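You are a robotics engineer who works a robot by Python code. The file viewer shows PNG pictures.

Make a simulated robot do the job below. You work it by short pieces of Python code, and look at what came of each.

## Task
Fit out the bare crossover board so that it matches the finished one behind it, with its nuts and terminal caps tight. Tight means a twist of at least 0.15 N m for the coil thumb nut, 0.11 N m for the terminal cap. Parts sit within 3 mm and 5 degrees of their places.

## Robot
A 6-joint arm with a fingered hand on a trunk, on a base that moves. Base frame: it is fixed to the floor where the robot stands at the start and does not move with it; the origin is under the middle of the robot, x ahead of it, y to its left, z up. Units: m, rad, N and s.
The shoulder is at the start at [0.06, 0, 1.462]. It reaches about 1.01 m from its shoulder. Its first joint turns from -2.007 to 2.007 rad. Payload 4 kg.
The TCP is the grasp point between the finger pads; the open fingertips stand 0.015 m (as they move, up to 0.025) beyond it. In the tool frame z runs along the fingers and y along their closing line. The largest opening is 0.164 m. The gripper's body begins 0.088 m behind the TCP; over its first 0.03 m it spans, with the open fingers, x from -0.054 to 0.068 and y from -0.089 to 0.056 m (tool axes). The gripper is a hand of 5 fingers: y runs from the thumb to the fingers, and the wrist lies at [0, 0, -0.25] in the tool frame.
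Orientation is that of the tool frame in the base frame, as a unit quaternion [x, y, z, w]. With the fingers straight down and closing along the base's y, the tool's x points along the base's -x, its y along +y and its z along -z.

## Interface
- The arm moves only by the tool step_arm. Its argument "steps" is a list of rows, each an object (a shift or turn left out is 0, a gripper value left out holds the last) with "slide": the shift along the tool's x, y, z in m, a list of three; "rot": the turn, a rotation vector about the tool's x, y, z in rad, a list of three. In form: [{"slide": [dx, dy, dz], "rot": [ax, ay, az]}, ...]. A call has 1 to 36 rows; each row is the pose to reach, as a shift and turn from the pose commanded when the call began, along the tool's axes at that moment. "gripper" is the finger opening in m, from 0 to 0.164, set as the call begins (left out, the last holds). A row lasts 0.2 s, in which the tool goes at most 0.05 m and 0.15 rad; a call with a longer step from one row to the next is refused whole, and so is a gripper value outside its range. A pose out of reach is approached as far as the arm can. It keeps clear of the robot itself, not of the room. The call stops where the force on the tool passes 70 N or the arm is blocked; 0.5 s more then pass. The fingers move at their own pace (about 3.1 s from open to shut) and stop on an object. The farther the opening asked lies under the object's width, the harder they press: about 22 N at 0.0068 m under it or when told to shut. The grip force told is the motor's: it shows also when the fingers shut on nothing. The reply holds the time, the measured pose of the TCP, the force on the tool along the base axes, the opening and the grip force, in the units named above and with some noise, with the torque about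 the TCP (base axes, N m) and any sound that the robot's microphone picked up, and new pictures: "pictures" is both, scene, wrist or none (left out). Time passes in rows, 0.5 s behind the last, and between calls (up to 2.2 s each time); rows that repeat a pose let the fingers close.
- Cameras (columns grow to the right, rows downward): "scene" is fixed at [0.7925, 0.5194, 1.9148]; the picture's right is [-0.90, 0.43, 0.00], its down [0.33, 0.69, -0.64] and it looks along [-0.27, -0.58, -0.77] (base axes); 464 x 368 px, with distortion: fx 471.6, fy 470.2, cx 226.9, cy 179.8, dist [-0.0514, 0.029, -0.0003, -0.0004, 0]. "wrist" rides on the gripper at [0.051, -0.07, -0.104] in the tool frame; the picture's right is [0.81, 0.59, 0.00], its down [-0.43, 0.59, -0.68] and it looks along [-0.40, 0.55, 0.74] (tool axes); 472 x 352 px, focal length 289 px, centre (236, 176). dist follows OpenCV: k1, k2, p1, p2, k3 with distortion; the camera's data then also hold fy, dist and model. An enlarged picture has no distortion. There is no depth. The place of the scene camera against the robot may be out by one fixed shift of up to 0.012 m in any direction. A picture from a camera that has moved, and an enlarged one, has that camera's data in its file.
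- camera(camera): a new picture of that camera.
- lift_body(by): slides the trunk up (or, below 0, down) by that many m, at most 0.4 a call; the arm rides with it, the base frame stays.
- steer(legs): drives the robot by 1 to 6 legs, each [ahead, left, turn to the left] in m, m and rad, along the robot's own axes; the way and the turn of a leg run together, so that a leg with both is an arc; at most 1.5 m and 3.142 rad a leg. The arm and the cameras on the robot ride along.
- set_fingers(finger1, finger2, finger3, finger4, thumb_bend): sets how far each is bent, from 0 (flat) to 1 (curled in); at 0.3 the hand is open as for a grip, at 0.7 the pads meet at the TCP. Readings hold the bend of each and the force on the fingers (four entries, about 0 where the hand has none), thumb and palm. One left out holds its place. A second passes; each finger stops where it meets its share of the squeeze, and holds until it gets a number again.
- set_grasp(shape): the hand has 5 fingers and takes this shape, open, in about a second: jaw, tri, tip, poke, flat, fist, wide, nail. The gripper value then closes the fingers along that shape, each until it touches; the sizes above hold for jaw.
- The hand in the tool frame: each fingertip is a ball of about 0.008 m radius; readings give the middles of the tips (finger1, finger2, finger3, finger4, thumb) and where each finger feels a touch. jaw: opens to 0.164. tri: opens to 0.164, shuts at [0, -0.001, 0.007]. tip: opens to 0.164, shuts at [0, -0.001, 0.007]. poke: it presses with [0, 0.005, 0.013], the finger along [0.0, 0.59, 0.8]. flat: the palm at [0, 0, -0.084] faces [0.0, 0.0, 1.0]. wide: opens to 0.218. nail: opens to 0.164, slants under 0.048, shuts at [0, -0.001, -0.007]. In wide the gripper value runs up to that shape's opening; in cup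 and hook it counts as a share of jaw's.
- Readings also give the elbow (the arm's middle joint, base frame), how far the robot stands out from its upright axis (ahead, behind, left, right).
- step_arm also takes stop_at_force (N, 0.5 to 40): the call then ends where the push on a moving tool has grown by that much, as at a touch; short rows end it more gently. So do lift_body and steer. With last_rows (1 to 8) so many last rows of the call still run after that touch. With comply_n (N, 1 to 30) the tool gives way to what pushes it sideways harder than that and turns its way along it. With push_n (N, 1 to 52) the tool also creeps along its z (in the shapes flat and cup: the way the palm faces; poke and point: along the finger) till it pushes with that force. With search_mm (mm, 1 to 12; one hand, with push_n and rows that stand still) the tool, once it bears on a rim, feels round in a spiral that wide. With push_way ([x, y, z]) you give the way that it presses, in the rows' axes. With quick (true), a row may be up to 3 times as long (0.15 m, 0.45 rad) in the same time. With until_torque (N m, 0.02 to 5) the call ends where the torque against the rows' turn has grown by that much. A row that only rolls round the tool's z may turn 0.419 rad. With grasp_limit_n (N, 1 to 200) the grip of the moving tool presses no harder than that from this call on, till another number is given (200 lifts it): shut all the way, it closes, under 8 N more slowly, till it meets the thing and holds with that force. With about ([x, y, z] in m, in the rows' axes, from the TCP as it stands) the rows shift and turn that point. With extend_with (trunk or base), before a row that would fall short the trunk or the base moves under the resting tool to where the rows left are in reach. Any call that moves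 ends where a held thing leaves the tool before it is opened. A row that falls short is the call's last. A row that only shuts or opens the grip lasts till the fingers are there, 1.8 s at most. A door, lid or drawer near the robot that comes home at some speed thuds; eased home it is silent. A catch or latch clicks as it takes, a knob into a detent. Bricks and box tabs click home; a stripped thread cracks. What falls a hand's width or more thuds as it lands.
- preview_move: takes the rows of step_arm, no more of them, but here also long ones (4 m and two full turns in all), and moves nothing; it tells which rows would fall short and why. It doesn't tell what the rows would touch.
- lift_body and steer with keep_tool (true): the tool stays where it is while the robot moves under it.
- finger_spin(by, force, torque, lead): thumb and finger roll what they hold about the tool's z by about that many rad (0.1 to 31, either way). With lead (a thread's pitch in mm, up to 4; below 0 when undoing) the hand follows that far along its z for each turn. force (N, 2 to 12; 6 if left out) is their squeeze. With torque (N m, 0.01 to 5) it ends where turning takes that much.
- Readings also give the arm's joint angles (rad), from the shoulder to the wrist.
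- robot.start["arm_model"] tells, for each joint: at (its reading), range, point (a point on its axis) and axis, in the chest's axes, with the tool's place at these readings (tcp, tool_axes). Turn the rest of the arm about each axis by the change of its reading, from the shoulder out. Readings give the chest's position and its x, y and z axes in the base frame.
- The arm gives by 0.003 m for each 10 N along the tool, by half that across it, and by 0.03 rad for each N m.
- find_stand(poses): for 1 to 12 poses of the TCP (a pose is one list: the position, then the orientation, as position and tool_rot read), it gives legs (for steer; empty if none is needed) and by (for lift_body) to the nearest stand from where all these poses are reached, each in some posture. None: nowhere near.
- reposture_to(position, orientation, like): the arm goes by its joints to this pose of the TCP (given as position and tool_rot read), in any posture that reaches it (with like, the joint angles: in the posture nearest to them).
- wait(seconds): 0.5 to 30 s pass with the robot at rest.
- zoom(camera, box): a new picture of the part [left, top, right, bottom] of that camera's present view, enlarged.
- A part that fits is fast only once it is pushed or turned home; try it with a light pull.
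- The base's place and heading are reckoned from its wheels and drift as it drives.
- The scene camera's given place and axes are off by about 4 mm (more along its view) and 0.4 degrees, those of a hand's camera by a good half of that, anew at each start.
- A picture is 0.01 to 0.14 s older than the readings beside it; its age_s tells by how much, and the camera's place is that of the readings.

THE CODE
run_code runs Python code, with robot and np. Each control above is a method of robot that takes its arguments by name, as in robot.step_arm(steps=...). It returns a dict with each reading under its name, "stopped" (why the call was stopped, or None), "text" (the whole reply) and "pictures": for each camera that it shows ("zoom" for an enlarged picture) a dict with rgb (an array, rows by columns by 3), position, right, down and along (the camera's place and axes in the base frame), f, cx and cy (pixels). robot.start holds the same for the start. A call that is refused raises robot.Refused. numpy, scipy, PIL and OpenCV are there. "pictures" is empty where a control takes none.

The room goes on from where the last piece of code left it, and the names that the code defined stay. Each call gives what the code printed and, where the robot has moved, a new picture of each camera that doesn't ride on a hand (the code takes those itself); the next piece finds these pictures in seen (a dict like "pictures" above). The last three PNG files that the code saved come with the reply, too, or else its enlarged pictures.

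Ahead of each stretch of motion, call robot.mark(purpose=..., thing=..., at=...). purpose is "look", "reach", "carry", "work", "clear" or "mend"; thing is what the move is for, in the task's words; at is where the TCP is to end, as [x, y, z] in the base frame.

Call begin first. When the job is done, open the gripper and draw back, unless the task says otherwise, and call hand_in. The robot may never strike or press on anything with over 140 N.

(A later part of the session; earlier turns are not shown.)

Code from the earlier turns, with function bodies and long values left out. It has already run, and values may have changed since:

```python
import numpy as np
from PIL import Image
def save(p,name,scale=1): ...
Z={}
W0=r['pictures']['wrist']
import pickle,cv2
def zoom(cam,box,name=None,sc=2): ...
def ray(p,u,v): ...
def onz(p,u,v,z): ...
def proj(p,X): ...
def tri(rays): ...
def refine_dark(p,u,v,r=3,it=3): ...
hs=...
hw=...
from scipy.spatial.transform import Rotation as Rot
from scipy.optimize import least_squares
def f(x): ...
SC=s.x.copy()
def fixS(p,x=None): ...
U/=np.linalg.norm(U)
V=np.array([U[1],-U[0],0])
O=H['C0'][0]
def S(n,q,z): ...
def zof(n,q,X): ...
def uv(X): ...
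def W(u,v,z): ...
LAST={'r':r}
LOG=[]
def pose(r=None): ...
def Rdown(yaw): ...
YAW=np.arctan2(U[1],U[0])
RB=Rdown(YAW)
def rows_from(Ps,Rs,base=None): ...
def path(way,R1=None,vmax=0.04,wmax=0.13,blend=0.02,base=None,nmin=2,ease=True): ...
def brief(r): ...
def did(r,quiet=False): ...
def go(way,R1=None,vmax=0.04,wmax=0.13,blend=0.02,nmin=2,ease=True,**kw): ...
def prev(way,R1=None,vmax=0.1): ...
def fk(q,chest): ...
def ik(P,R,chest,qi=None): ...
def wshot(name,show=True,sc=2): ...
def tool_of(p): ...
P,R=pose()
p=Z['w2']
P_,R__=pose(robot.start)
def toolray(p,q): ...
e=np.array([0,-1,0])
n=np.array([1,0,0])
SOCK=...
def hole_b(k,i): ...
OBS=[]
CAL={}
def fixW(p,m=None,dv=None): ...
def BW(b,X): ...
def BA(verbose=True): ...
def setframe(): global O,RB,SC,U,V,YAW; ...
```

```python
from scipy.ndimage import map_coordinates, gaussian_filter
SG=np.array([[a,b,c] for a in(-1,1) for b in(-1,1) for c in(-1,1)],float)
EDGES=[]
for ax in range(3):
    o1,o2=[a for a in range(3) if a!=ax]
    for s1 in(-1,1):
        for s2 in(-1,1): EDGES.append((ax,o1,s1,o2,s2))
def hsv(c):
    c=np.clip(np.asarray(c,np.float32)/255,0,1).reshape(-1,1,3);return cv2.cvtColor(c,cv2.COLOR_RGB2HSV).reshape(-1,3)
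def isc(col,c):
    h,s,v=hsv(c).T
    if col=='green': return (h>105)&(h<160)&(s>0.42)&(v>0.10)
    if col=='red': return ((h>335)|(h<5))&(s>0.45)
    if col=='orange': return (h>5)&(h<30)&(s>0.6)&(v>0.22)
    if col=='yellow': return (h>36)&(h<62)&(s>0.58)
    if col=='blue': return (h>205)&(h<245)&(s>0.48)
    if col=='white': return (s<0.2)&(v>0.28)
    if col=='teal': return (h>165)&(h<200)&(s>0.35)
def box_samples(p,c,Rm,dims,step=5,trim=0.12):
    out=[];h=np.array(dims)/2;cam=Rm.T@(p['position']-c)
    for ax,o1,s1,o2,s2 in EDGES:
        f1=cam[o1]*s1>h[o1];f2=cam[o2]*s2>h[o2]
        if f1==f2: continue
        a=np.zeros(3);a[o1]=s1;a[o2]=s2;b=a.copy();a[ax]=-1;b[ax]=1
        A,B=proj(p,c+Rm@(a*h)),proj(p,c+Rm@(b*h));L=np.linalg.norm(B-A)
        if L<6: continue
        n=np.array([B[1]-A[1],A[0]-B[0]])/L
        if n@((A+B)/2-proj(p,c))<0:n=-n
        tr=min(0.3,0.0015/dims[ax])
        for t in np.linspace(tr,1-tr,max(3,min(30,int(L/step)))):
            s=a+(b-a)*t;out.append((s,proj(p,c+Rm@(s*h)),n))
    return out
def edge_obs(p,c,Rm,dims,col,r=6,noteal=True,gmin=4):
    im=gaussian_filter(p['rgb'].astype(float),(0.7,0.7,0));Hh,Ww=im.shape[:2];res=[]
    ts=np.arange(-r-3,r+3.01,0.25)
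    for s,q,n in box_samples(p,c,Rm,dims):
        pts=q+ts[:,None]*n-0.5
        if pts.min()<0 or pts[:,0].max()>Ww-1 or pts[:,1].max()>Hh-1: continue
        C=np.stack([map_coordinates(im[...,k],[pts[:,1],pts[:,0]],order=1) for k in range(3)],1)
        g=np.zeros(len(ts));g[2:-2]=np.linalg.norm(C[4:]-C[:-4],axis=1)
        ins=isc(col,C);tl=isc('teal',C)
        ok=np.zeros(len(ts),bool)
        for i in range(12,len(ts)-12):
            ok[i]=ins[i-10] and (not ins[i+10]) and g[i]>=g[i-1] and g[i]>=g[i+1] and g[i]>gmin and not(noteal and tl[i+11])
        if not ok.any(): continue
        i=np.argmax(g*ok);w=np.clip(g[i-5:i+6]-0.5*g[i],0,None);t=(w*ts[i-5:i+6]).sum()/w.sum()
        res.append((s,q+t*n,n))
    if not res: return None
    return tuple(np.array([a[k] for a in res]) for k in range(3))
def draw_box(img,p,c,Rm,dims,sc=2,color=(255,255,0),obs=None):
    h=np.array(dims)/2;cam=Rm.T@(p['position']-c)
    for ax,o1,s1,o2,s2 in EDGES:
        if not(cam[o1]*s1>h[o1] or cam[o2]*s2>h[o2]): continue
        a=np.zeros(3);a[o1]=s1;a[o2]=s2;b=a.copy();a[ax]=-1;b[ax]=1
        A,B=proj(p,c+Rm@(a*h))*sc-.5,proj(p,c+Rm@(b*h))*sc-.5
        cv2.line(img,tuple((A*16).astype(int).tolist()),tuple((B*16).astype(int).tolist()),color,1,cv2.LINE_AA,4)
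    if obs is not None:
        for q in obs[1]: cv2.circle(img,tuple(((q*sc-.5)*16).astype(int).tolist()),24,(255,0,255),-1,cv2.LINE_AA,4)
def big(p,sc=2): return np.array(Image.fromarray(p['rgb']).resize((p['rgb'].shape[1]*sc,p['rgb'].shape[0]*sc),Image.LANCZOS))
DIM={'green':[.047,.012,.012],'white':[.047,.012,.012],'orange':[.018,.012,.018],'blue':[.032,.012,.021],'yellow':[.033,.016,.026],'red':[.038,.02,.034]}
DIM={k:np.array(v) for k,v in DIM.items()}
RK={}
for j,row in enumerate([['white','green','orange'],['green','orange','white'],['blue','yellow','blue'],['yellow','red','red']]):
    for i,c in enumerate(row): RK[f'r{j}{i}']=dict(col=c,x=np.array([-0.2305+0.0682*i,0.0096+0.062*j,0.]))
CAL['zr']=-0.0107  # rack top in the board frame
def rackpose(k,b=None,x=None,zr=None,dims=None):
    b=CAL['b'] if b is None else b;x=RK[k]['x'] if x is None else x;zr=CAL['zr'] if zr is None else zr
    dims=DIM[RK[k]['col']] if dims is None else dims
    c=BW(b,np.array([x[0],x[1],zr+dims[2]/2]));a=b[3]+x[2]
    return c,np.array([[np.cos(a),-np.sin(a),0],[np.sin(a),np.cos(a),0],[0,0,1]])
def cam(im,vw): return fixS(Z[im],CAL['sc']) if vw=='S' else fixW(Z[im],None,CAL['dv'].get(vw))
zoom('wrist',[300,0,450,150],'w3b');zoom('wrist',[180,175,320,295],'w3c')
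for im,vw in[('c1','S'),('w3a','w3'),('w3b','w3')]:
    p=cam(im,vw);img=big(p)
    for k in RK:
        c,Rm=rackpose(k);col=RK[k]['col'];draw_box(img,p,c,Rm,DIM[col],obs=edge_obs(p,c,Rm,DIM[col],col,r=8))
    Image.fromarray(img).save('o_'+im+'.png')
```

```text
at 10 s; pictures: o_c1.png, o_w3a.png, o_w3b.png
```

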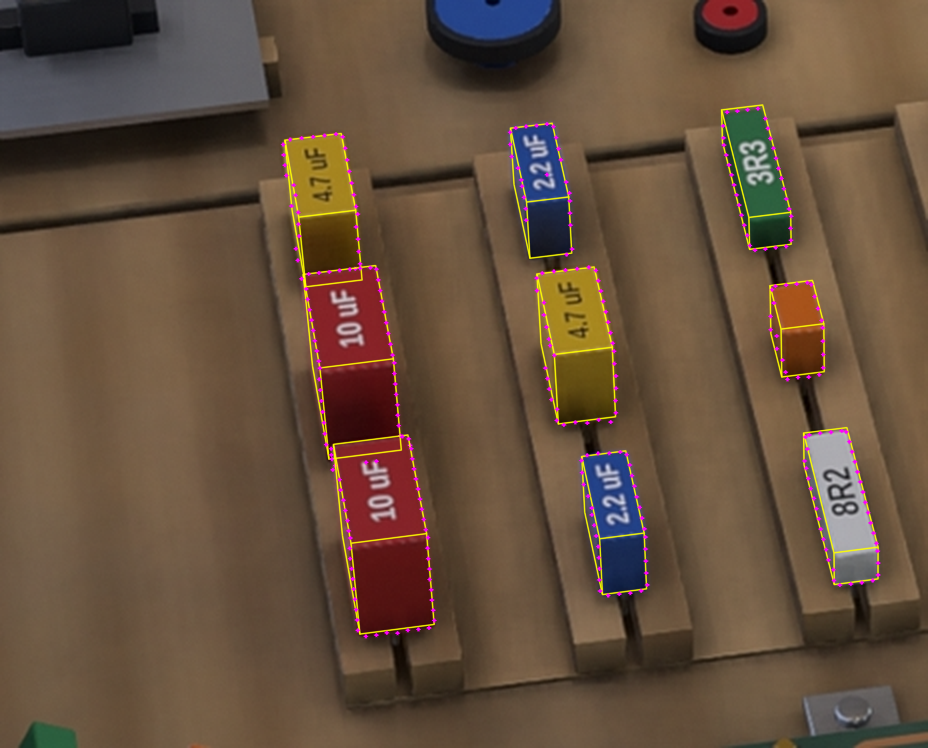

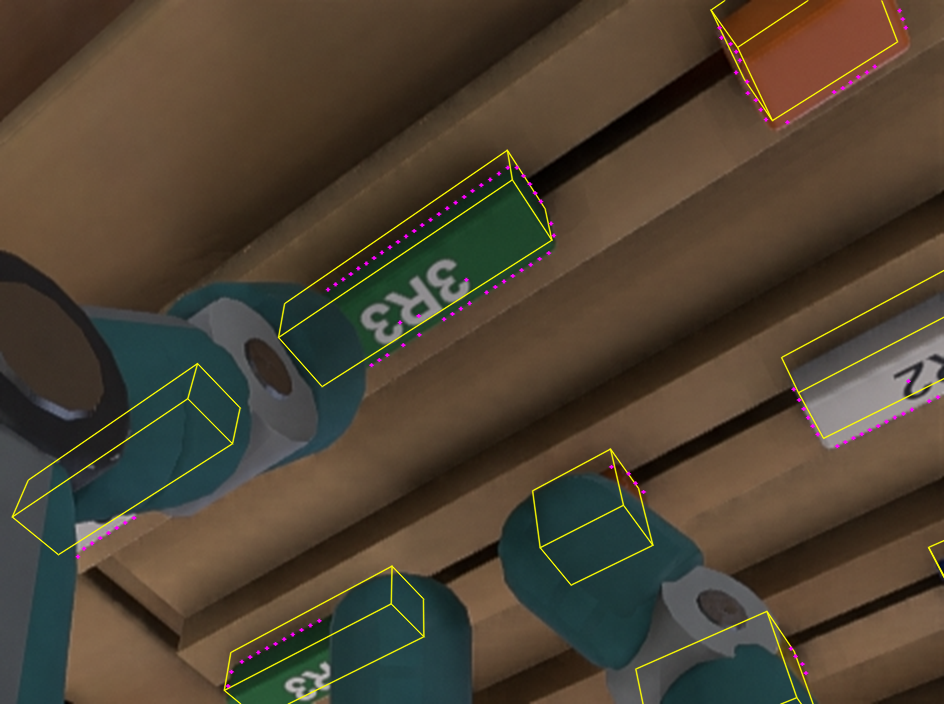

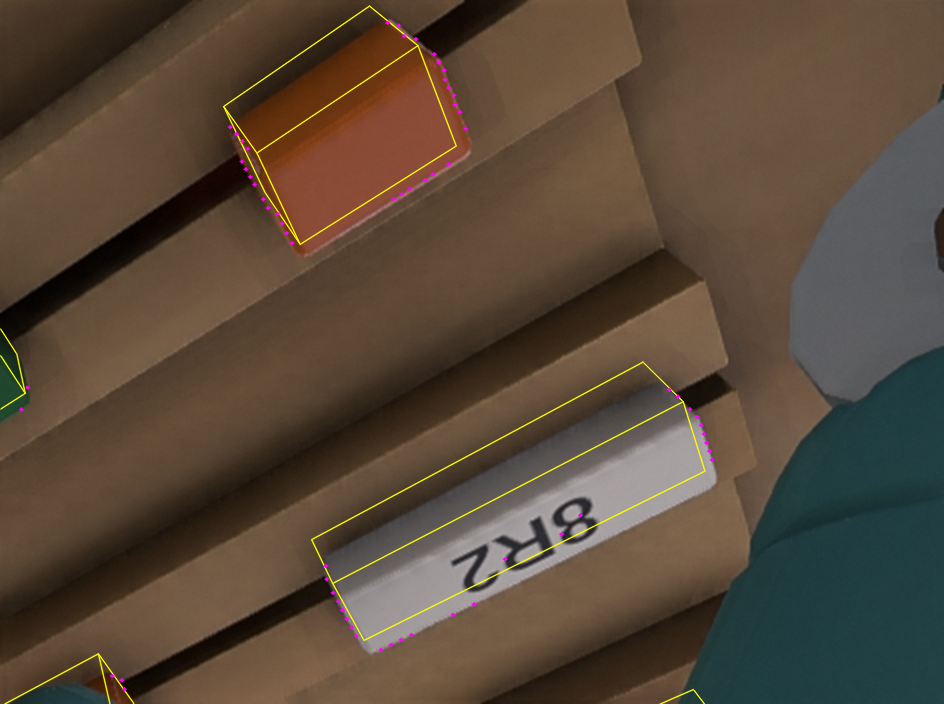

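```python
TYPES=['res','orange','blue','yellow','red']
def ty(col): return 'res' if col in('green','white') else col
RHO={t:0.0008 for t in TYPES}
def edge_res(p,c,Rm,dims,rho,ob):
    s,q,n=ob;h=np.array(dims)/2
    X=c+(s*np.where(np.abs(s)==1,h-rho,h))@Rm.T
    dep=(X-p['position'])@p['along']
    return ((q-proj(p,X))*n).sum(1)-rho*p['f']/dep
RIMS=[('c1','S'),('c2','S'),('w0b','w0'),('w2b','w2'),('w3a','w3'),('w3b','w3'),('w3c','w3')]
def BA2(r=6,verbose=True):
    EO=[]
    for im,vw in RIMS:
        p=cam(im,vw)
        for k in RK:
            col=RK[k]['col'];c,Rm=rackpose(k)
            if (c-p['position'])@p['along']<0.05: continue
            ob=edge_obs(p,c,Rm,DIM[col],col,r=r)
            if ob is not None and len(ob[0])>=8: EO.append((im,vw,k,ob))
    views=sorted(({o[1] for o in OBS}|{e[1] for e in EO})-{'S'});keys=list(RK)
    groups={}
    for im,vw,X,px,sg in OBS: groups.setdefault((im,vw),[]).append((X,px,sg))
    groups={k:tuple(np.array([a[j] for a in g]) for j in range(3)) for k,g in groups.items()}
    d0=np.array([DIM['green' if t=='res' else t] for t in TYPES]);nv=len(views)
    def un(x):
        return x[:4],x[4:10],x[10:16],x[16],x[17:32].reshape(5,3),x[32:37],x[37:73].reshape(12,3),x[73:].reshape(-1,6)
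    def f(x):
        b,sc,m,zr,dm,rho,rx,dv=un(x);res=[];cams={}
        def cm(im,vw):
            if im not in cams: cams[im]=fixS(Z[im],sc) if vw=='S' else fixW(Z[im],m,dv[views.index(vw)])
            return cams[im]
        for (im,vw),(X,px,sg) in groups.items(): res.append(((proj(cm(im,vw),BW(b,X))-px)/sg[:,None]).ravel())
        for im,vw,k,ob in EO:
            t=TYPES.index(ty(RK[k]['col']));c,Rm=rackpose(k,b,rx[keys.index(k)],zr,dm[t])
            res.append(edge_res(cm(im,vw),c,Rm,dm[t],rho[t],ob)/1.0)
        return np.r_[np.concatenate(res),sc[:3]/0.008,sc[3:]/0.005,m[:3]/0.002,m[3:]/0.004,(dv[:,:3]/0.0004).ravel(),(dv[:,3:]/0.0012).ravel(),((dm-d0)/0.002).ravel(),(rho-0.0008)/0.0004,rx[:,2]/0.01]
    x0=np.r_[CAL['b'],CAL['sc'],CAL['m'],CAL['zr'],d0.ravel(),[RHO[t] for t in TYPES],np.array([RK[k]['x'] for k in keys]).ravel(),np.array([CAL['dv'].get(v,np.zeros(6)) for v in views]).ravel()]
    s=least_squares(f,x0,loss='cauchy',f_scale=1.5,x_scale=0.001,max_nfev=30)
    sd=np.sqrt(np.diag(np.linalg.inv(s.jac.T@s.jac)));b,sc,m,zr,dm,rho,rx,dv=un(s.x)
    CAL.update(b=b,sc=sc,m=m,zr=zr,dv=dict(zip(views,dv)))
    for c in DIM: DIM[c]=dm[TYPES.index(ty(c))].copy()
    for t,a in zip(TYPES,rho): RHO[t]=a
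    for k,a in zip(keys,rx): RK[k]['x']=a.copy()
    if verbose:
        print('board',b,'+-',sd[:4]);print('scene',sc,'+-',sd[4:10]);print('mount',m,'+-',sd[10:16]);print('zr',zr)
        for v in views: print(v,CAL['dv'][v]*1000)
        print(dm*1000,rho*1000)
        for k in keys: print(k,RK[k]['col'],RK[k]['x']*1000)
        print('median res',np.median(np.abs(s.fun)))
BA2(12,False);BA2(6,False);BA2(3)
setframe()
for im,vw in[('w2b','w2'),('w3a','w3'),('w3b','w3')]:
    p=cam(im,vw);img=big(p)
    for k in RK:
        c,Rm=rackpose(k);col=RK[k]['col'];draw_box(img,p,c,Rm,DIM[col],obs=edge_obs(p,c,Rm,DIM[col],col,r=3))
    Image.fromarray(img).save('o_'+im+'.png')
```

```text
board [ 0.2774 -0.3843  0.8232  1.3103] +- [0.0008 0.0007 0.0023 0.0039]
scene [ 0.0013  0.0039 -0.0007  0.0028  0.0041 -0.0059] +- [0.0043 0.0027 0.0027 0.001  0.0011 0.0039]
mount [-0.0004 -0.0008 -0.0009  0.0022 -0.0015 -0.0036] +- [0.0005 0.0015 0.0016 0.0012 0.0027 0.003 ]
zr -0.00878337040387757
w0 [-0.0499  0.1179 -0.0627 -0.194   0.1085  0.479 ]
w2 [-0.0222 -0.8841  0.3299  0.1768  0.1744 -0.2553]
w3 [ 0.0695  0.1687 -1.6849 -0.4698  0.1428 -0.0908]
[[47.9402 11.7665 11.7384]
 [19.6857 11.0759 17.7079]
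 [31.4015 11.1435 23.0044]
 [33.6796 16.4841 26.9805]
 [39.4993 19.3121 33.8896]] [0.9494 0.5405 0.8685 0.993  0.6723]
r00 white [-227.573    10.1062    3.2263]
r01 green [-159.7765   10.0333    1.568 ]
r02 orange [-91.7987   9.8565   2.7469]
r10 green [-227.4793   71.954     0.1076]
r11 orange [-159.6396   71.8926   -0.0934]
r12 white [-91.8421  71.992    0.0068]
r20 blue [-226.8279  133.3532    1.0115]
r21 yellow [-159.6292  133.8111    0.0616]
r22 blue [-91.1279 133.3564  -1.174 ]
r30 yellow [-227.588   195.8973    2.9708]
r31 red [-159.6971  195.3958   -7.0349]
r32 red [-91.6062 195.4369  -8.2787]
median res 0.1871446602406953
at 10 s; pictures: o_w2b.png, o_w3a.png, o_w3b.png
```

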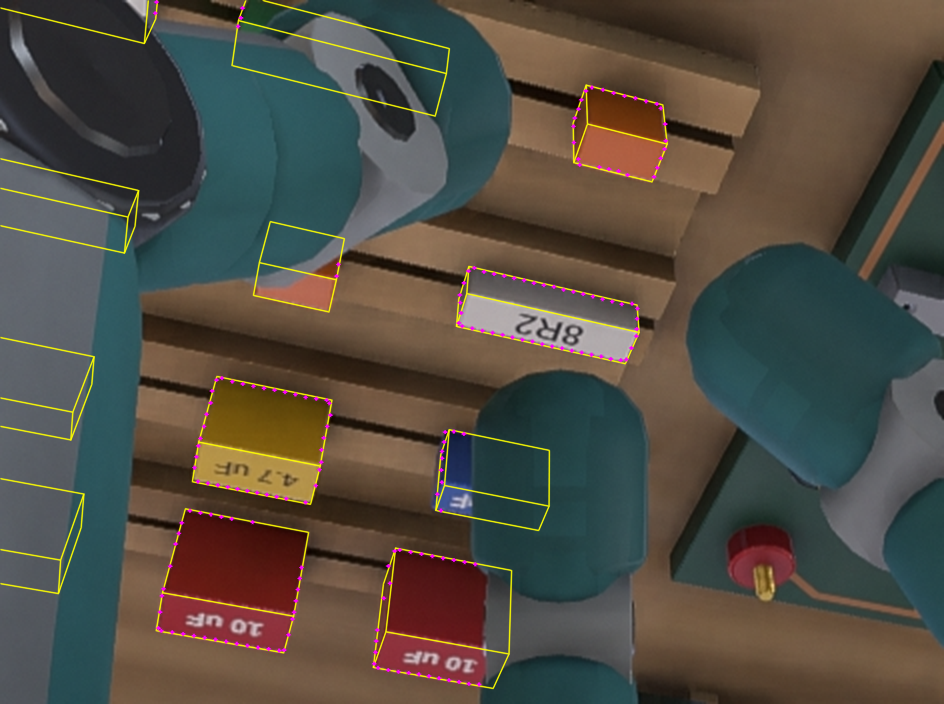

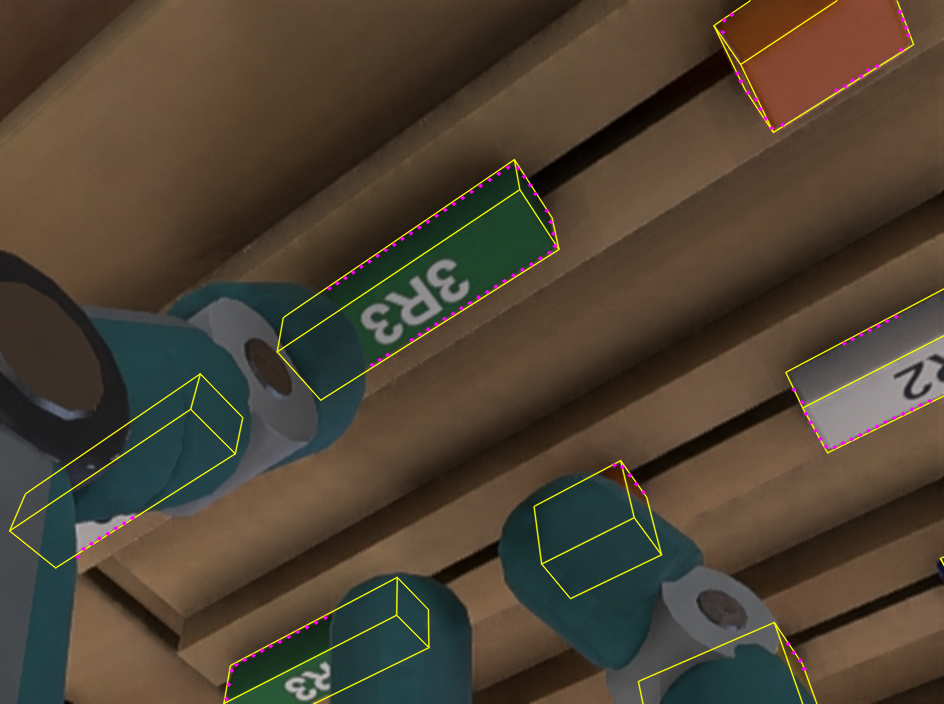

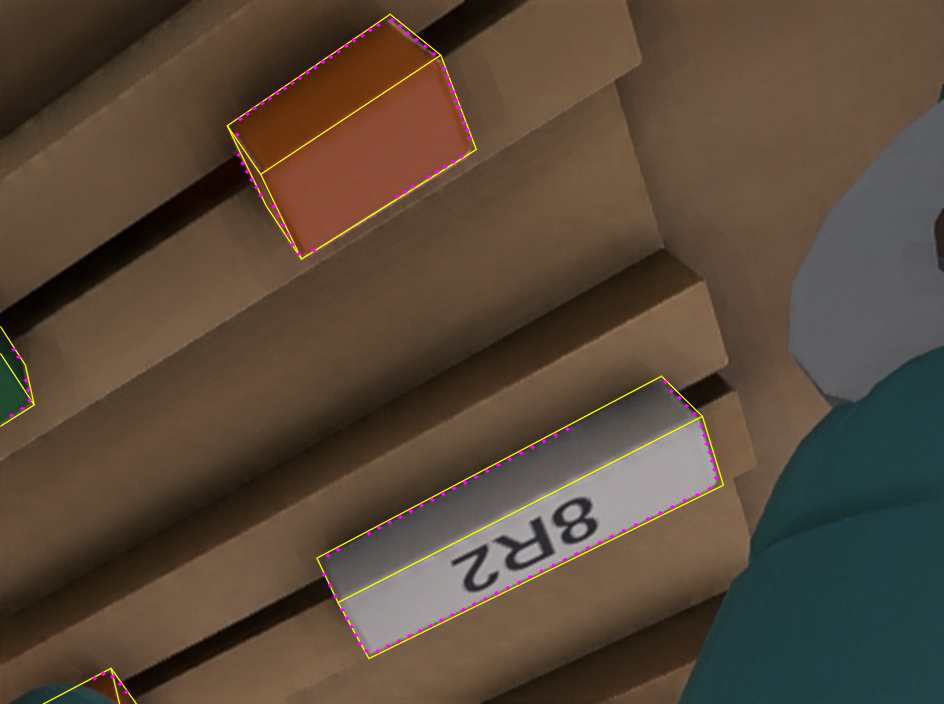

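```python
P,R=pose()
for n in('w3','w3a','w3b','w3c'):
    p=Z[n];print(n,R.inv().apply(p['position']-P),R.inv().apply(np.array([p['right'],p['down'],p['along']])).ravel(),p['age_s'])
print(LAST['r']['tool_rot'],LAST['r']['position'],LAST['r']['chest position'],LAST['r']['chest axes'])
for L in LOG:
    q=np.array(L['joint angles']);Cm=np.array(L['chest axes']).T
    p,M=fk(q,np.zeros(3));print(np.array(L['position'])-(np.array(L['chest position'])+Cm@p))
print(uv(P))
```

```text
w3 [ 0.0514 -0.0689 -0.1056] [ 0.8073  0.59    0.0007 -0.4331  0.5936 -0.6782 -0.4006  0.5473  0.7348] 0.087
w3a [ 0.0514 -0.0689 -0.1056] [ 0.8073  0.59    0.0007 -0.4331  0.5936 -0.6782 -0.4006  0.5473  0.7348] 0.087
w3b [ 0.0514 -0.0689 -0.1056] [ 0.8073  0.59    0.0007 -0.4331  0.5936 -0.6782 -0.4006  0.5473  0.7348] 0.087
w3c [ 0.0514 -0.0689 -0.1056] [ 0.8073  0.59    0.0007 -0.4331  0.5936 -0.6782 -0.4006  0.5473  0.7348] 0.087
[0.791, 0.612, -0.002, 0.0] [0.2455, -0.5435, 0.8842] [0.0008, -0.0013, 1.1931] [[1.0, 0.0, -0.0005], [0.0, 1.0, 0.0015], [0.0005, -0.0015, 1.0]]
[-0.0009 -0.0005 -0.0021]
[ 0.     -0.0027 -0.0017]
[-0.0012 -0.0022 -0.0009]
[-0.1621  0.0102  0.8842]
at 10 s; pictures: none, as the robot has not moved
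```

```python
x=RK['r01']['x']
robot.mark(purpose='reach',thing='3R3 resistor',at=list(W(x[0],x[1]+0.0015,0.83)))
go([W(x[0],x[1]+0.0015,0.843)],RB,vmax=0.02,gripper=0.022)
print(LAST['r']['fingertips'])
p=zoom('wrist',[165,70,335,197],'w4a')
p=fixW(p);img=big(p);c,Rm=rackpose('r01');ob=edge_obs(p,c,Rm,DIM['green'],'green',r=10);draw_box(img,p,c,Rm,DIM['green'],obs=ob)
def draw_tips(img,p,sc=2):
    P,R=pose()
    for t in LAST['r']['fingertips']:
        X=P+R.apply(t);d=(X-p['position'])@p['along'];q=proj(p,X)*sc
        if d>0.02 and np.abs(q).max()<5000: cv2.circle(img,tuple(q.astype(int).tolist()),int(0.008*p['f']/d*sc),(0,255,255),1,cv2.LINE_AA)
draw_tips(img,p)
Image.fromarray(img).save('o.png')
zoom('scene',[205,85,270,140],'s4')
```

```text
t 11.6 uvz [-0.1595  0.0122  0.844 ] rot(U,V,Z)deg [-0.18 -0.14 -0.19] F [-0.5, 0.1, 0.2] M [0.03, 0.03, -0.01] w 0.0215 gf 0.1 stop None
    joints allow a turn about the tool's z of: [3.84, -1.92]
[[0.1114, -0.0363, -0.0082], [0.0116, 0.0148, 0.0063], [-0.0106, 0.0148, 0.0067], [-0.1102, -0.0357, -0.0095], [0.0005, -0.0189, 0.0071]]
at 12 s; pictures: scene, w4a.png, o.png, s4.png
```

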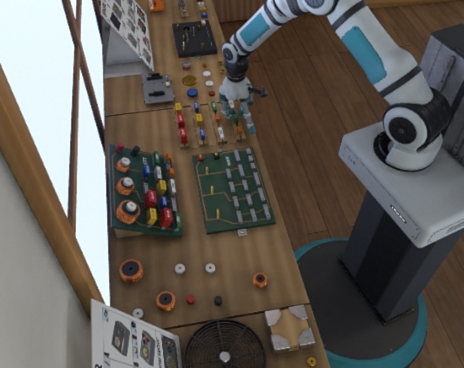

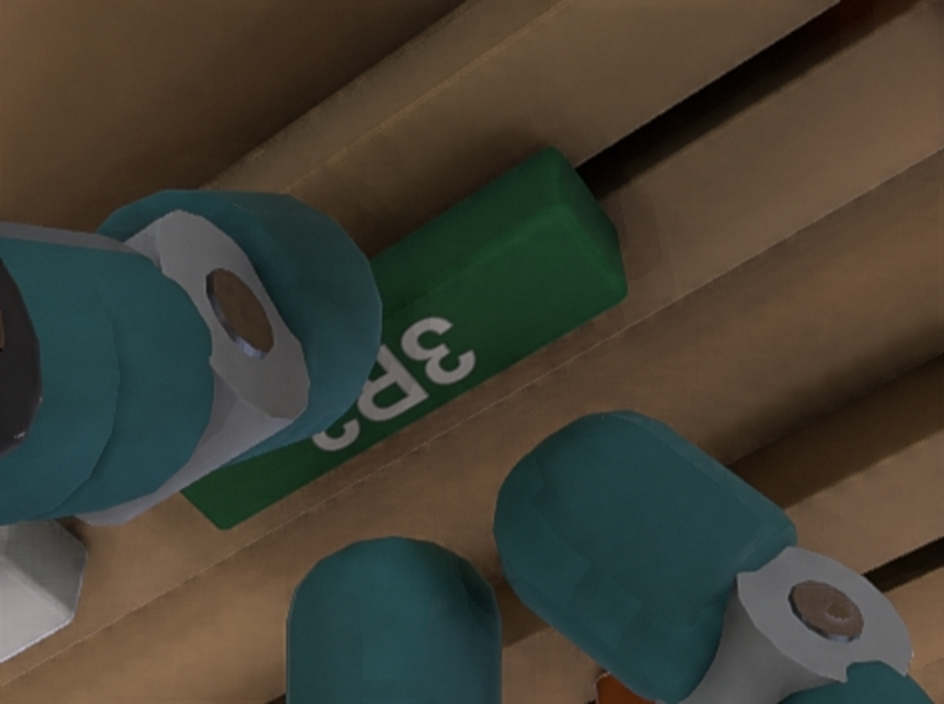

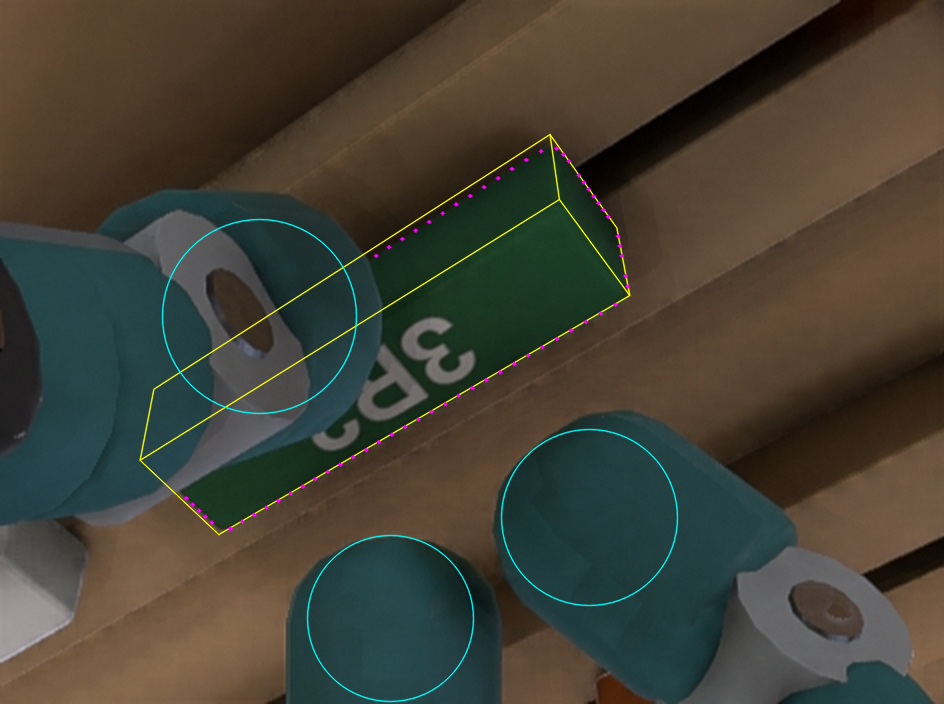

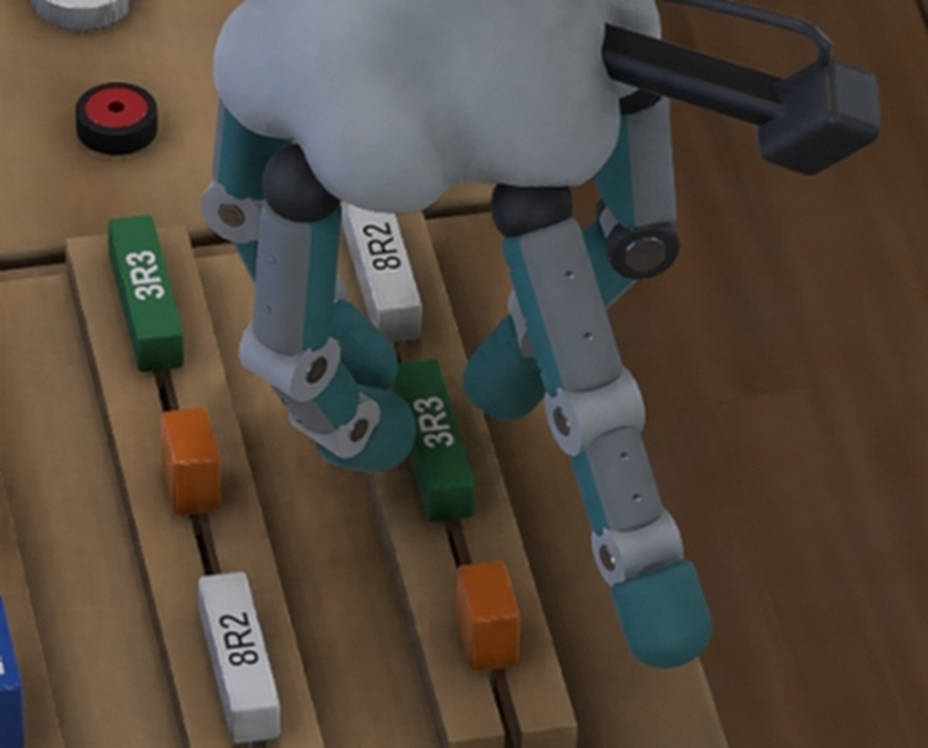

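```python
def slide(d,n=1,**kw):
    # d in the board frame (u,v,z), split in n rows
    P,R=pose();D=d[0]*U+d[1]*V+np.array([0,0,d[2]])
    return did(robot.step_arm(steps=[{'slide':[float(a) for a in R.inv().apply(D*(i+1)/n)]} for i in range(n)],**kw))
r=slide([0,-0.0004,-0.017],n=6,stop_at_force=3)
print(r['text'])
```

```text
t 13.6 uvz [-0.1599  0.0151  0.8292] rot(U,V,Z)deg [-0.29 -0.37 -0.19] F [1.7, 0.6, 1.3] M [-0.01, -0.05, -0.05] w 0.0213 gf 0.0 stop stopped in row 6: the force on the tool changed by as much as was asked; the commanded pose now lies on the row's line, as far along as the tool got
    touch: [-, [0.0129, 0.0125, 0.0165], -, -, -] | joints allow a turn about the tool's z of: [3.84, -1.92] | stopped in row 6: the force on the tool changed by as much as was asked; the commanded pose now lies on the row's line, as far along as the tool got
clock: 13.6
position: [0.2508, -0.5426, 0.8292]
tool_rot: [0.794, 0.608, -0.001, 0.004]
ft_force: [1.7, 0.6, 1.3]
moment: [-0.01, -0.05, -0.05]
grip_width: 0.0213
gripper_force: 0.0
shape: tip
bend: [0.0, 0.65, 0.65, 0.0, 0.65]
finger forces: [0.0, 1.6, 0.0, 0.1, 0.0, 0.0]
fingertips: [[0.1114, -0.0363, -0.0082], [0.0107, 0.0159, 0.0074], [-0.0106, 0.0148, 0.0067], [-0.1102, -0.0357, -0.0095], [0.0005, -0.0189, 0.0071]]
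touch: [-, [0.0129, 0.0125, 0.0165], -, -, -]
joint angles: [1.237, 0.897, 0.0, 1.611, 0.005, 0.627, -0.977]
elbow: [0.1581, -0.2828, 1.3841]
joints allow a turn about the tool's z of: [3.84, -1.92]
trunk travel left (down, up): [-0.722, 0.268]
robot x, y, heading: [-0.0017, -0.0004, 0.001]
stands out: [0.31, 0.308, 0.308, 0.653]
chest position: [0.0007, -0.0011, 1.1931]
chest axes: [[1.0, 0.0, -0.0004], [0.0, 1.0, 0.0013], [0.0004, -0.0013, 1.0]]
stopped in row 6: the force on the tool changed by as much as was asked; the commanded pose now lies on the row's line, as far along as the tool got
at 14 s; pictures: scene
```

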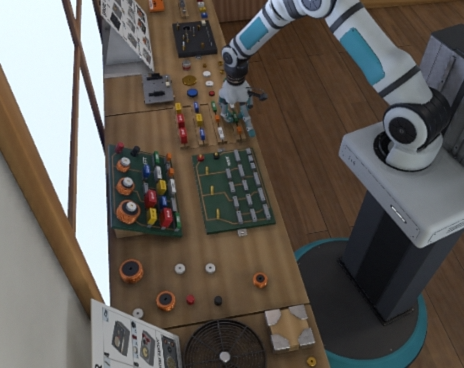

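```python
def show(r=None,keys=('finger forces','fingertips','touch','bend')):
    r=r or LAST['r']
    for k in keys:
        if k in r: print('   ',k,r[k])
P,R=pose()
Ps=[W(x[0],0.0138,0.8306),W(x[0],0.0119,0.8308)]
did(robot.step_arm(steps=rows_from(Ps,[RB,RB])));show()
did(robot.step_arm(steps=[{'slide':[0,0,0]}],gripper=0.0,grasp_limit_n=18));show()
p=zoom('wrist',[165,70,335,197],'w5a')
p=fixW(p);img=big(p);c,Rm=rackpose('r01');ob=edge_obs(p,c,Rm,DIM['green'],'green',r=10);draw_box(img,p,c,Rm,DIM['green'],obs=ob)
draw_tips(img,p)
Image.fromarray(img).save('o.png')
zoom('scene',[205,85,270,140],'s5')
```

```text
t 14.3 uvz [-0.1581  0.0099  0.8303] rot(U,V,Z)deg [ 0.16 -0.02 -0.19] F [0.4, -0.8, -1.2] M [0.0, 0.03, -0.02] w 0.0214 gf 0.1 stop None
    joints allow a turn about the tool's z of: [4.014, -1.92]
    finger forces [0.0, 0.0, 0.1, 0.1, 0.1, 0.0]
    fingertips [[0.1114, -0.0363, -0.0082], [0.0107, 0.0159, 0.0074], [-0.0106, 0.0148, 0.0067], [-0.1102, -0.0357, -0.0095], [0.0005, -0.0189, 0.0071]]
    bend [0.0, 0.65, 0.65, 0.0, 0.65]
t 15.6 uvz [-0.1583  0.01    0.8304] rot(U,V,Z)deg [ 0.16 -0.02 -0.19] F [-0.5, 0.6, 0.6] M [0.02, 0.0, -0.02] w 0.0105 gf 17.7 stop None
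    mean force: [0.21, -0.18, 0.11] | touch: [-, [0.0058, 0.0068, 0.0067], [-0.0059, 0.0066, 0.0059], -, [0.0, -0.0069, 0.0061]] | joints allow a turn about the tool's z of: [4.014, -1.92]
    finger forces [0.0, 10.8, 8.9, 0.0, 17.1, 0.0]
    fingertips [[0.1031, -0.033, -0.0024], [0.0069, 0.0117, 0.0071], [-0.0065, 0.0113, 0.0065], [-0.1033, -0.0323, -0.0022], [0.0002, -0.0116, 0.0066]]
    touch [None, [0.0058, 0.0068, 0.0067], [-0.0059, 0.0066, 0.0059], None, [0.0, -0.0069, 0.0061]]
    bend [0.15, 0.68, 0.68, 0.15, 0.68]
at 16 s; pictures: scene, w5a.png, o.png, s5.png
```

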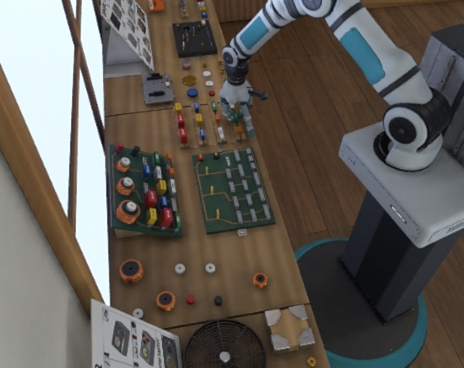

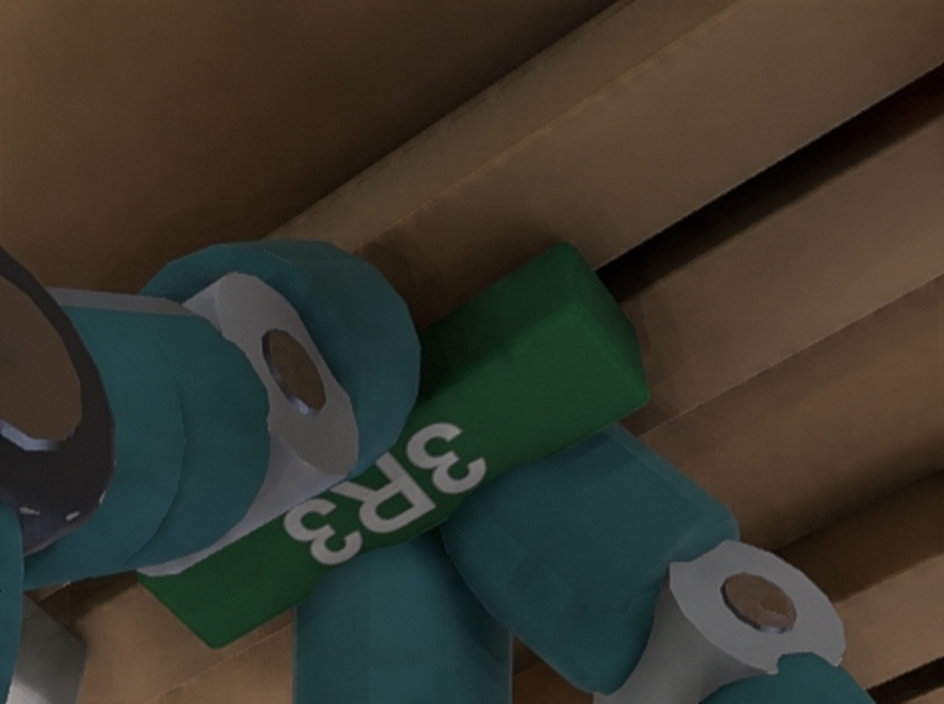

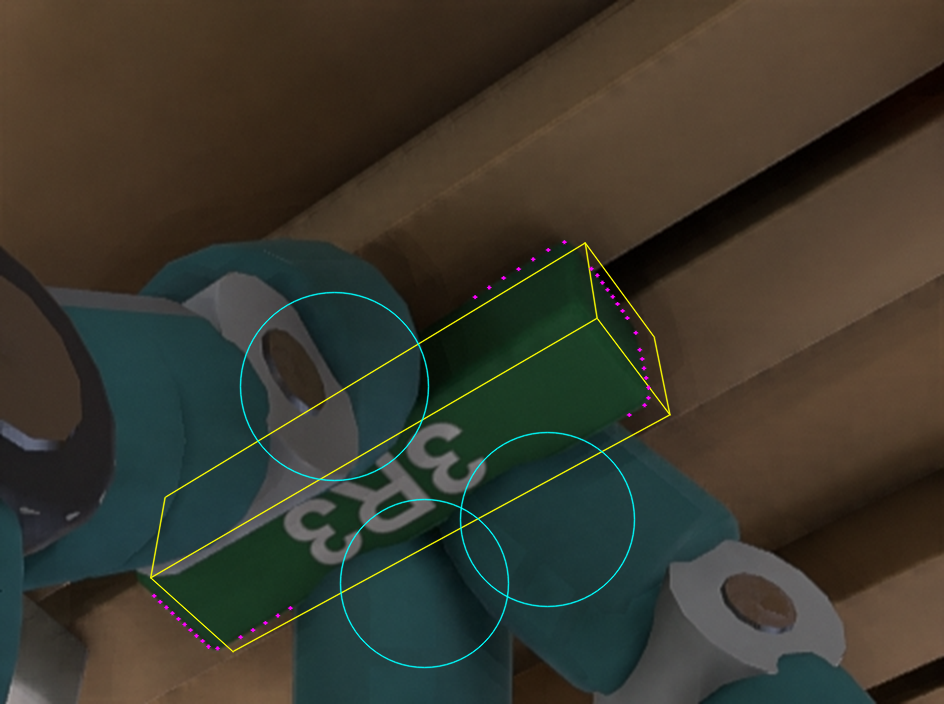

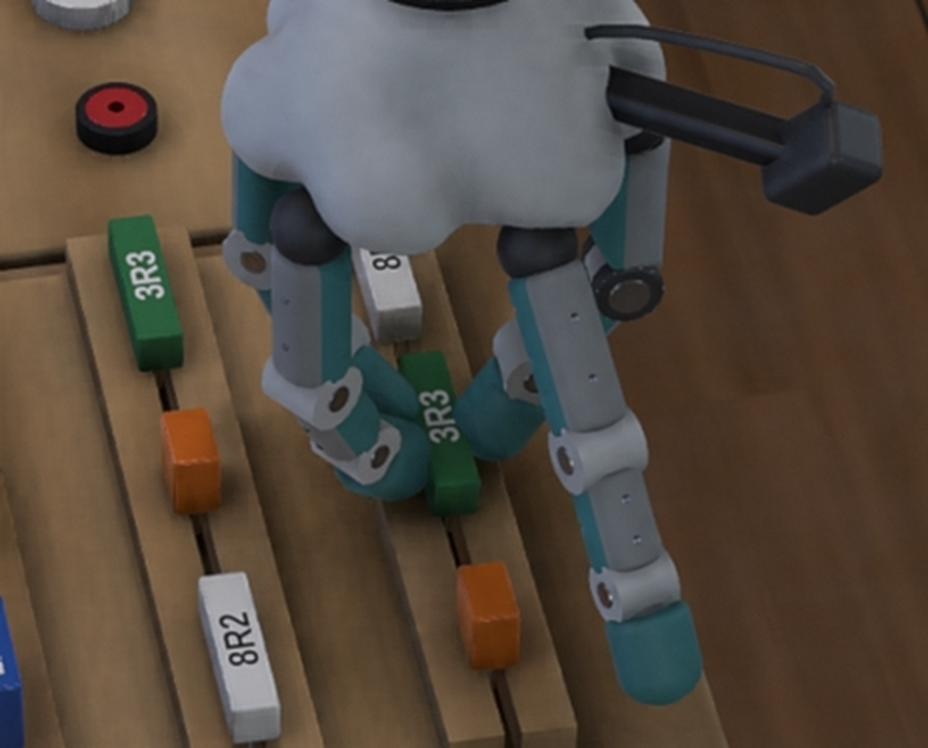

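```python
P,R=pose()
CM={'P':P.copy(),'R':Rot.from_quat(np.array([LOG[-1]['tool_rot']])).mean(),'nP':2,'nR':2}
def cmd(): return CM['P'].copy(),CM['R']
def arm(Ps,Rs=None,quiet=False,**kw):
    Rs=Rs if Rs is not None else [CM['R']]*len(Ps)
    r=robot.step_arm(steps=rows_from(Ps,Rs,cmd()),**kw);did(r,True)
    P,R=pose(r);free=np.linalg.norm(r['ft_force'])<2.5
    if r['stopped'] or any(k in kw for k in('push_n','comply_n','last_rows')):
        CM['P']=P.copy();CM['nP']=1
        turned=max((Rs[-1]*CM['R'].inv()).magnitude(),0)>0.01
        if turned or 'comply_n' in kw: CM['R']=R;CM['nR']=1
        else: CM['R']=Rs[-1]
    else:
        CM['P']=np.array(Ps[-1],float);CM['R']=Rs[-1]
        if free:
            CM['nP']=min(CM['nP']+1,4);CM['nR']=min(CM['nR']+1,6)
            CM['P']=CM['P']+(P-CM['P'])/CM['nP']
            CM['R']=Rot.from_rotvec((R*CM['R'].inv()).as_rotvec()/CM['nR'])*CM['R']
    if not quiet: brief(r)
    return r
def brief(r):
    p,R=pose(r);e=(R*RB.inv()).as_rotvec()
    print('t',r['clock'],'uvz',(uv(p)*1000).round(1),'cmd',(uv(CM['P'])*1000).round(1),'rot',np.degrees([e@U,e@V,e[2]]).round(2),'F',r.get('mean force',r['ft_force']),'M',r['moment'],'w',r['grip_width'],'gf',r['gripper_force'])
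    ex=[l for l in r['text'].split('\n') if l.split(':')[0] not in ('clock','position','tool_rot','ft_force','moment','grip_width','gripper_force','shape','bend','finger forces','fingertips','joint angles','elbow','trunk travel left (down, up)','robot x, y, heading','stands out','chest position','chest axes','mean force','touch',"joints allow a turn about the tool's z of")]
    if ex: print('   ',' | '.join(ex))
def go(way,R1=None,vmax=0.04,wmax=0.13,blend=0.02,nmin=2,ease=True,pre=None,**kw):
    base=cmd();P0=[]
    if pre is not None: P0=[np.array(a) for a in pre];base=(P0[-1],base[1])
    Ps,Rs=path(way,R1,vmax,wmax,blend,base=base,nmin=nmin,ease=ease)
    return arm(P0+list(Ps),[base[1]]*len(P0)+list(Rs),**kw)
def slide(d,n=1,hold=0,**kw):
    D=d[0]*U+d[1]*V+np.array([0,0,d[2]])
    return arm([CM['P']+D*min(1,(i+1)/n) for i in range(n+hold)],**kw)
UP=np.array([0,0,1.])
su,sv,_=SOCK['B0']
tgt=W(su/1000+0.001,sv/1000,0.857)
robot.mark(purpose='carry',thing='3R3 resistor',at=list(W(su/1000,sv/1000,0.84)))
P=CM['P']
go([P+UP*0.045,tgt+UP*0.018,tgt],RB,pre=[P+UP*0.005,P+UP*0.014],blend=0.02);show()
p=zoom('wrist',[165,70,335,197],'w6a')
zoom('scene',[200,130,277,192],'s6')
```

```text
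t 18.2 uvz [ 17.2  39.5 857.4] cmd [ 18.4  39.8 857.1] rot [-0.14  0.18  0.14] F [0.1, 0.0, 0.1] M [0.04, 0.0, 0.01] w 0.0103 gf 17.7
    finger forces [0.0, 10.9, 9.2, 0.0, 18.2, 0.0]
    fingertips [[0.0889, -0.0287, 0.0045], [0.0076, 0.0105, 0.0058], [-0.0067, 0.0096, 0.006], [-0.0894, -0.0294, 0.0041], [-0.0004, -0.0117, 0.0059]]
    touch [None, [0.0064, 0.0055, 0.0066], [-0.0051, 0.0065, 0.0058], None, [0.0005, -0.0071, 0.0061]]
    bend [0.27, 0.68, 0.68, 0.27, 0.68]
at 18 s; pictures: scene, w6a.png, s6.png
```

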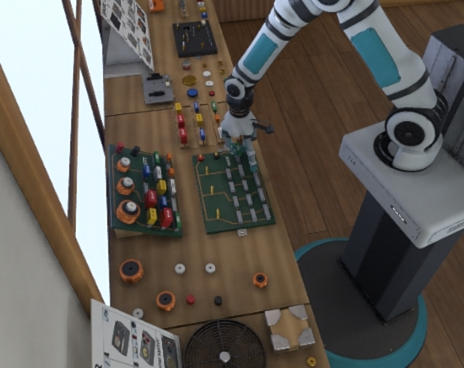

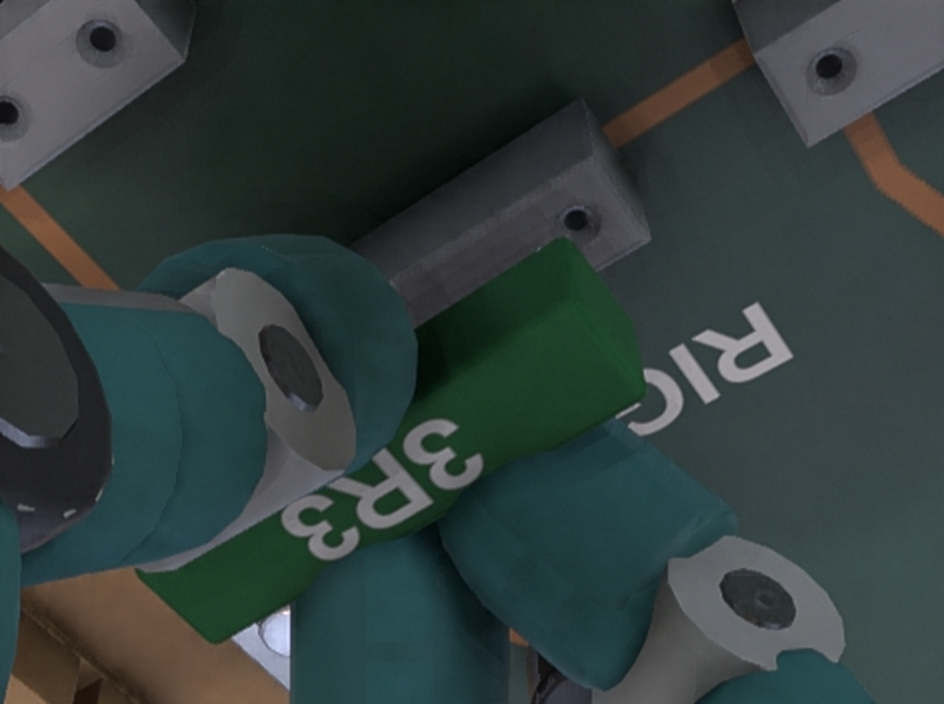

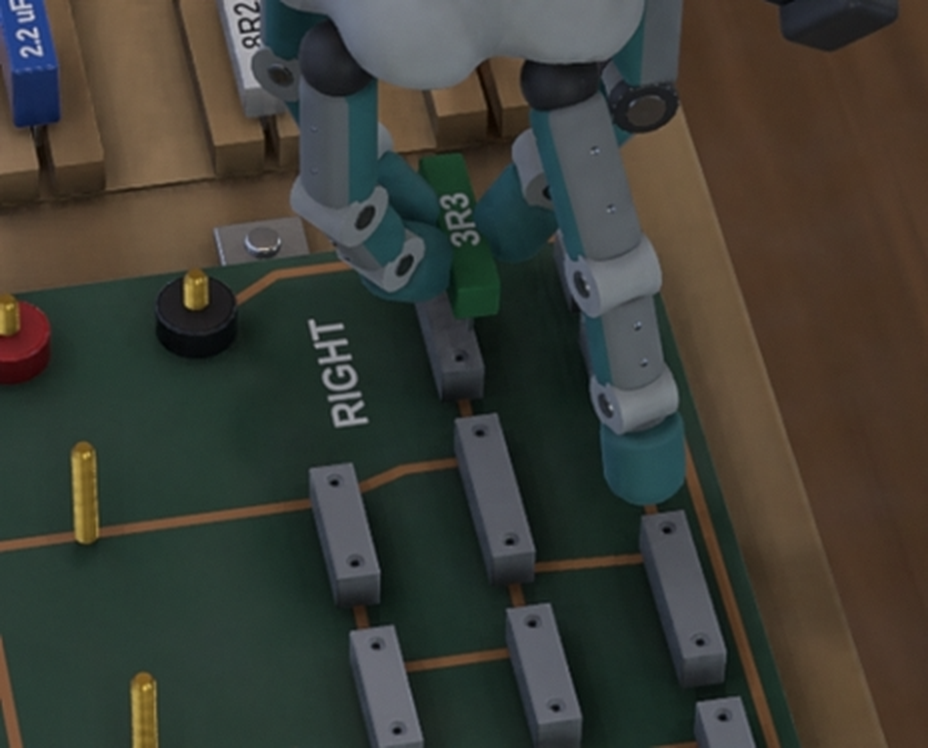

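```python
FILLED=set()
def find_holes(p,r=6,skip=()):
    g=p['rgb'].astype(float).mean(2);Hh,Ww=g.shape;out=[]
    for k in SOCK:
        if k in FILLED or k in skip: continue
        for i in(0,1):
            X=BW(CAL['b'],hole_b(k,i));dep=(X-p['position'])@p['along']
            if dep<0.05: continue
            q=proj(p,X);rad=0.00115*p['f']/dep;m=int(r+3.2*rad+3)
            if not(m<q[0]<Ww-m and m<q[1]<Hh-m): continue
            gs=gaussian_filter(g,max(0.7,rad*0.5));j,i_=int(q[0]),int(q[1])
            sub=gs[i_-r:i_+r+1,j-r:j+r+1];a,b=np.unravel_index(sub.argmin(),sub.shape)
            if a in(0,2*r) or b in(0,2*r): continue
            u,v=refine_dark(p,j-r+b+.5,i_-r+a+.5,r=int(rad*1.7+1.5))
            th=np.linspace(0,2*np.pi,16,endpoint=False)
            ring=proj(p,X+0.0032*np.c_[np.cos(th),np.sin(th),0*th])-q+[u,v]
            C=p['rgb'][np.clip(ring[:,1].astype(int),0,Hh-1),np.clip(ring[:,0].astype(int),0,Ww-1)].astype(float)
            h,s,vv=hsv(C).T;grey=(s<0.33)&(h>200)&(h<300)
            if grey.mean()<0.85 or g[int(v),int(u)]>0.62*np.median(C.mean(1)): continue
            out.append((k,i,np.array([u,v])))
    return out
def register(p,imgs,kind,verbose=True):
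    # one common correction for pictures from the same camera place
    base=[fixS(a,CAL['sc']) if kind=='S' else a for a in imgs]
    def mk(a,dv):
        if kind=='W': return fixW(a,None,dv)
        q=dict(a);q['position']=a['position']+dv[:3];return q
    dv=np.zeros(6)
    for rr in(0.0028,0.001):
        hh=[find_holes(mk(a,dv),r=max(2,int(rr*a['f']/(0.15 if kind=='W' else 1.45)))) for a in base]
        def f(dv):
            res=[(proj(mk(a,dv),BW(CAL['b'],hole_b(k,i)))-q)/0.5 for a,h in zip(base,hh) for k,i,q in h]
            return np.r_[np.concatenate(res) if res else [],dv[:3]/0.0012,dv[3:]/0.003]
        s=least_squares(f,dv,loss='soft_l1',x_scale=0.001);dv=s.x
    if verbose: print('  reg',kind,[len(h) for h in hh],(dv*1000).round(2),'rms px',round(float(np.sqrt(np.mean(s.fun[:-6]**2))*.5),2) if len(s.fun)>6 else None)
    return [mk(a,dv) for a in base],dv,hh
def partR(a):
    return np.c_[U,-V,UP]@Rot.from_rotvec(a).as_matrix()
def fit_part(cams,col,c0,a0=None,sig=(0.003,0.002,0.003),siga=(0.06,0.06,0.03),rs=(0.003,0.0012,0.0005)):
    x=np.r_[c0,np.zeros(3) if a0 is None else a0];x0=x.copy();dims=DIM[col];rho=RHO[ty(col)]
    for rr in rs:
        obs=[edge_obs(p,x[:3],partR(x[3:]),dims,col,r=max(2,int(rr*p['f']/((x[:3]-p['position'])@p['along'])))) for p in cams]
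        def f(x):
            res=[edge_res(p,x[:3],partR(x[3:]),dims,rho,ob)/0.8 for p,ob in zip(cams,obs) if ob is not None]
            d=x[:3]-x0[:3]
            return np.r_[np.concatenate(res),np.array([d@U,d@V,d[2]])/sig,(x[3:]-x0[3:])/siga]
        s=least_squares(f,x,loss='soft_l1',x_scale=0.001);x=s.x
        s=least_squares(f,x,loss='cauchy',x_scale=0.001);x=s.x
    sd=np.sqrt(np.diag(np.linalg.inv(s.jac.T@s.jac)))
    return x,sd,obs,np.median(np.abs(s.fun))
def overlay(cams,x,col,obs,hh=None,name='o.png'):
    ims=[]
    for j,(p,ob) in enumerate(zip(cams,obs)):
        img=big(p);draw_box(img,p,x[:3],partR(x[3:]),DIM[col],obs=ob)
        for k in SOCK:
            for i in(0,1):
                if k in FILLED: continue
                q=proj(p,BW(CAL['b'],hole_b(k,i)))*2
                if np.abs(q).max()<3000: cv2.drawMarker(img,tuple(q.astype(int).tolist()),(0,255,255),cv2.MARKER_CROSS,8,1)
        q=(proj(p,x[:3])*2).astype(int);w=330 if j==0 else 170
        x0=int(np.clip(q[0]-w,0,img.shape[1]-2*w));ims.append(img[:704,x0:x0+2*w])
    Image.fromarray(np.hstack(ims)).save(name)
wf=zoom('wrist',[70,0,420,261]);Z['w6f']=wf
cw,dvw,hw_=register(None,[Z['w6a'],wf],'W');cs,dvs,hs_=register(None,[Z['s6']],'S')
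print([(k,i) for k,i,q in hw_[1]])
c0=CM['P']-UP*0.009
x,sd,obs,med=fit_part([cw[0],cs[0]],'green',c0)
print(uv(x[:3])*1000,np.degrees(x[3:]),sd[:3]*1000,np.degrees(sd[3:]),med)
overlay([cw[0],cs[0]],x,'green',obs);save(wf,'wf.png',2)
```

```text
reg W [1, 6] [-0.41 -0.59 -0.51 -0.41  0.13  1.27] rms px 0.08
  reg S [11] [-0.18 -0.18  0.06  0.    0.    0.  ] rms px 0.09
[('C0', 0), ('C0', 1), ('C1', 0), ('C1', 1), ('B1', 0), ('A0', 0)]
[ 15.8  42.8 847.5] [-0.2751  0.245  -1.4398] [0.2779 0.2116 0.3968] [3.1558 0.8293 0.7981] 0.1661644678337726
at 18 s; pictures: o.png, wf.png
```

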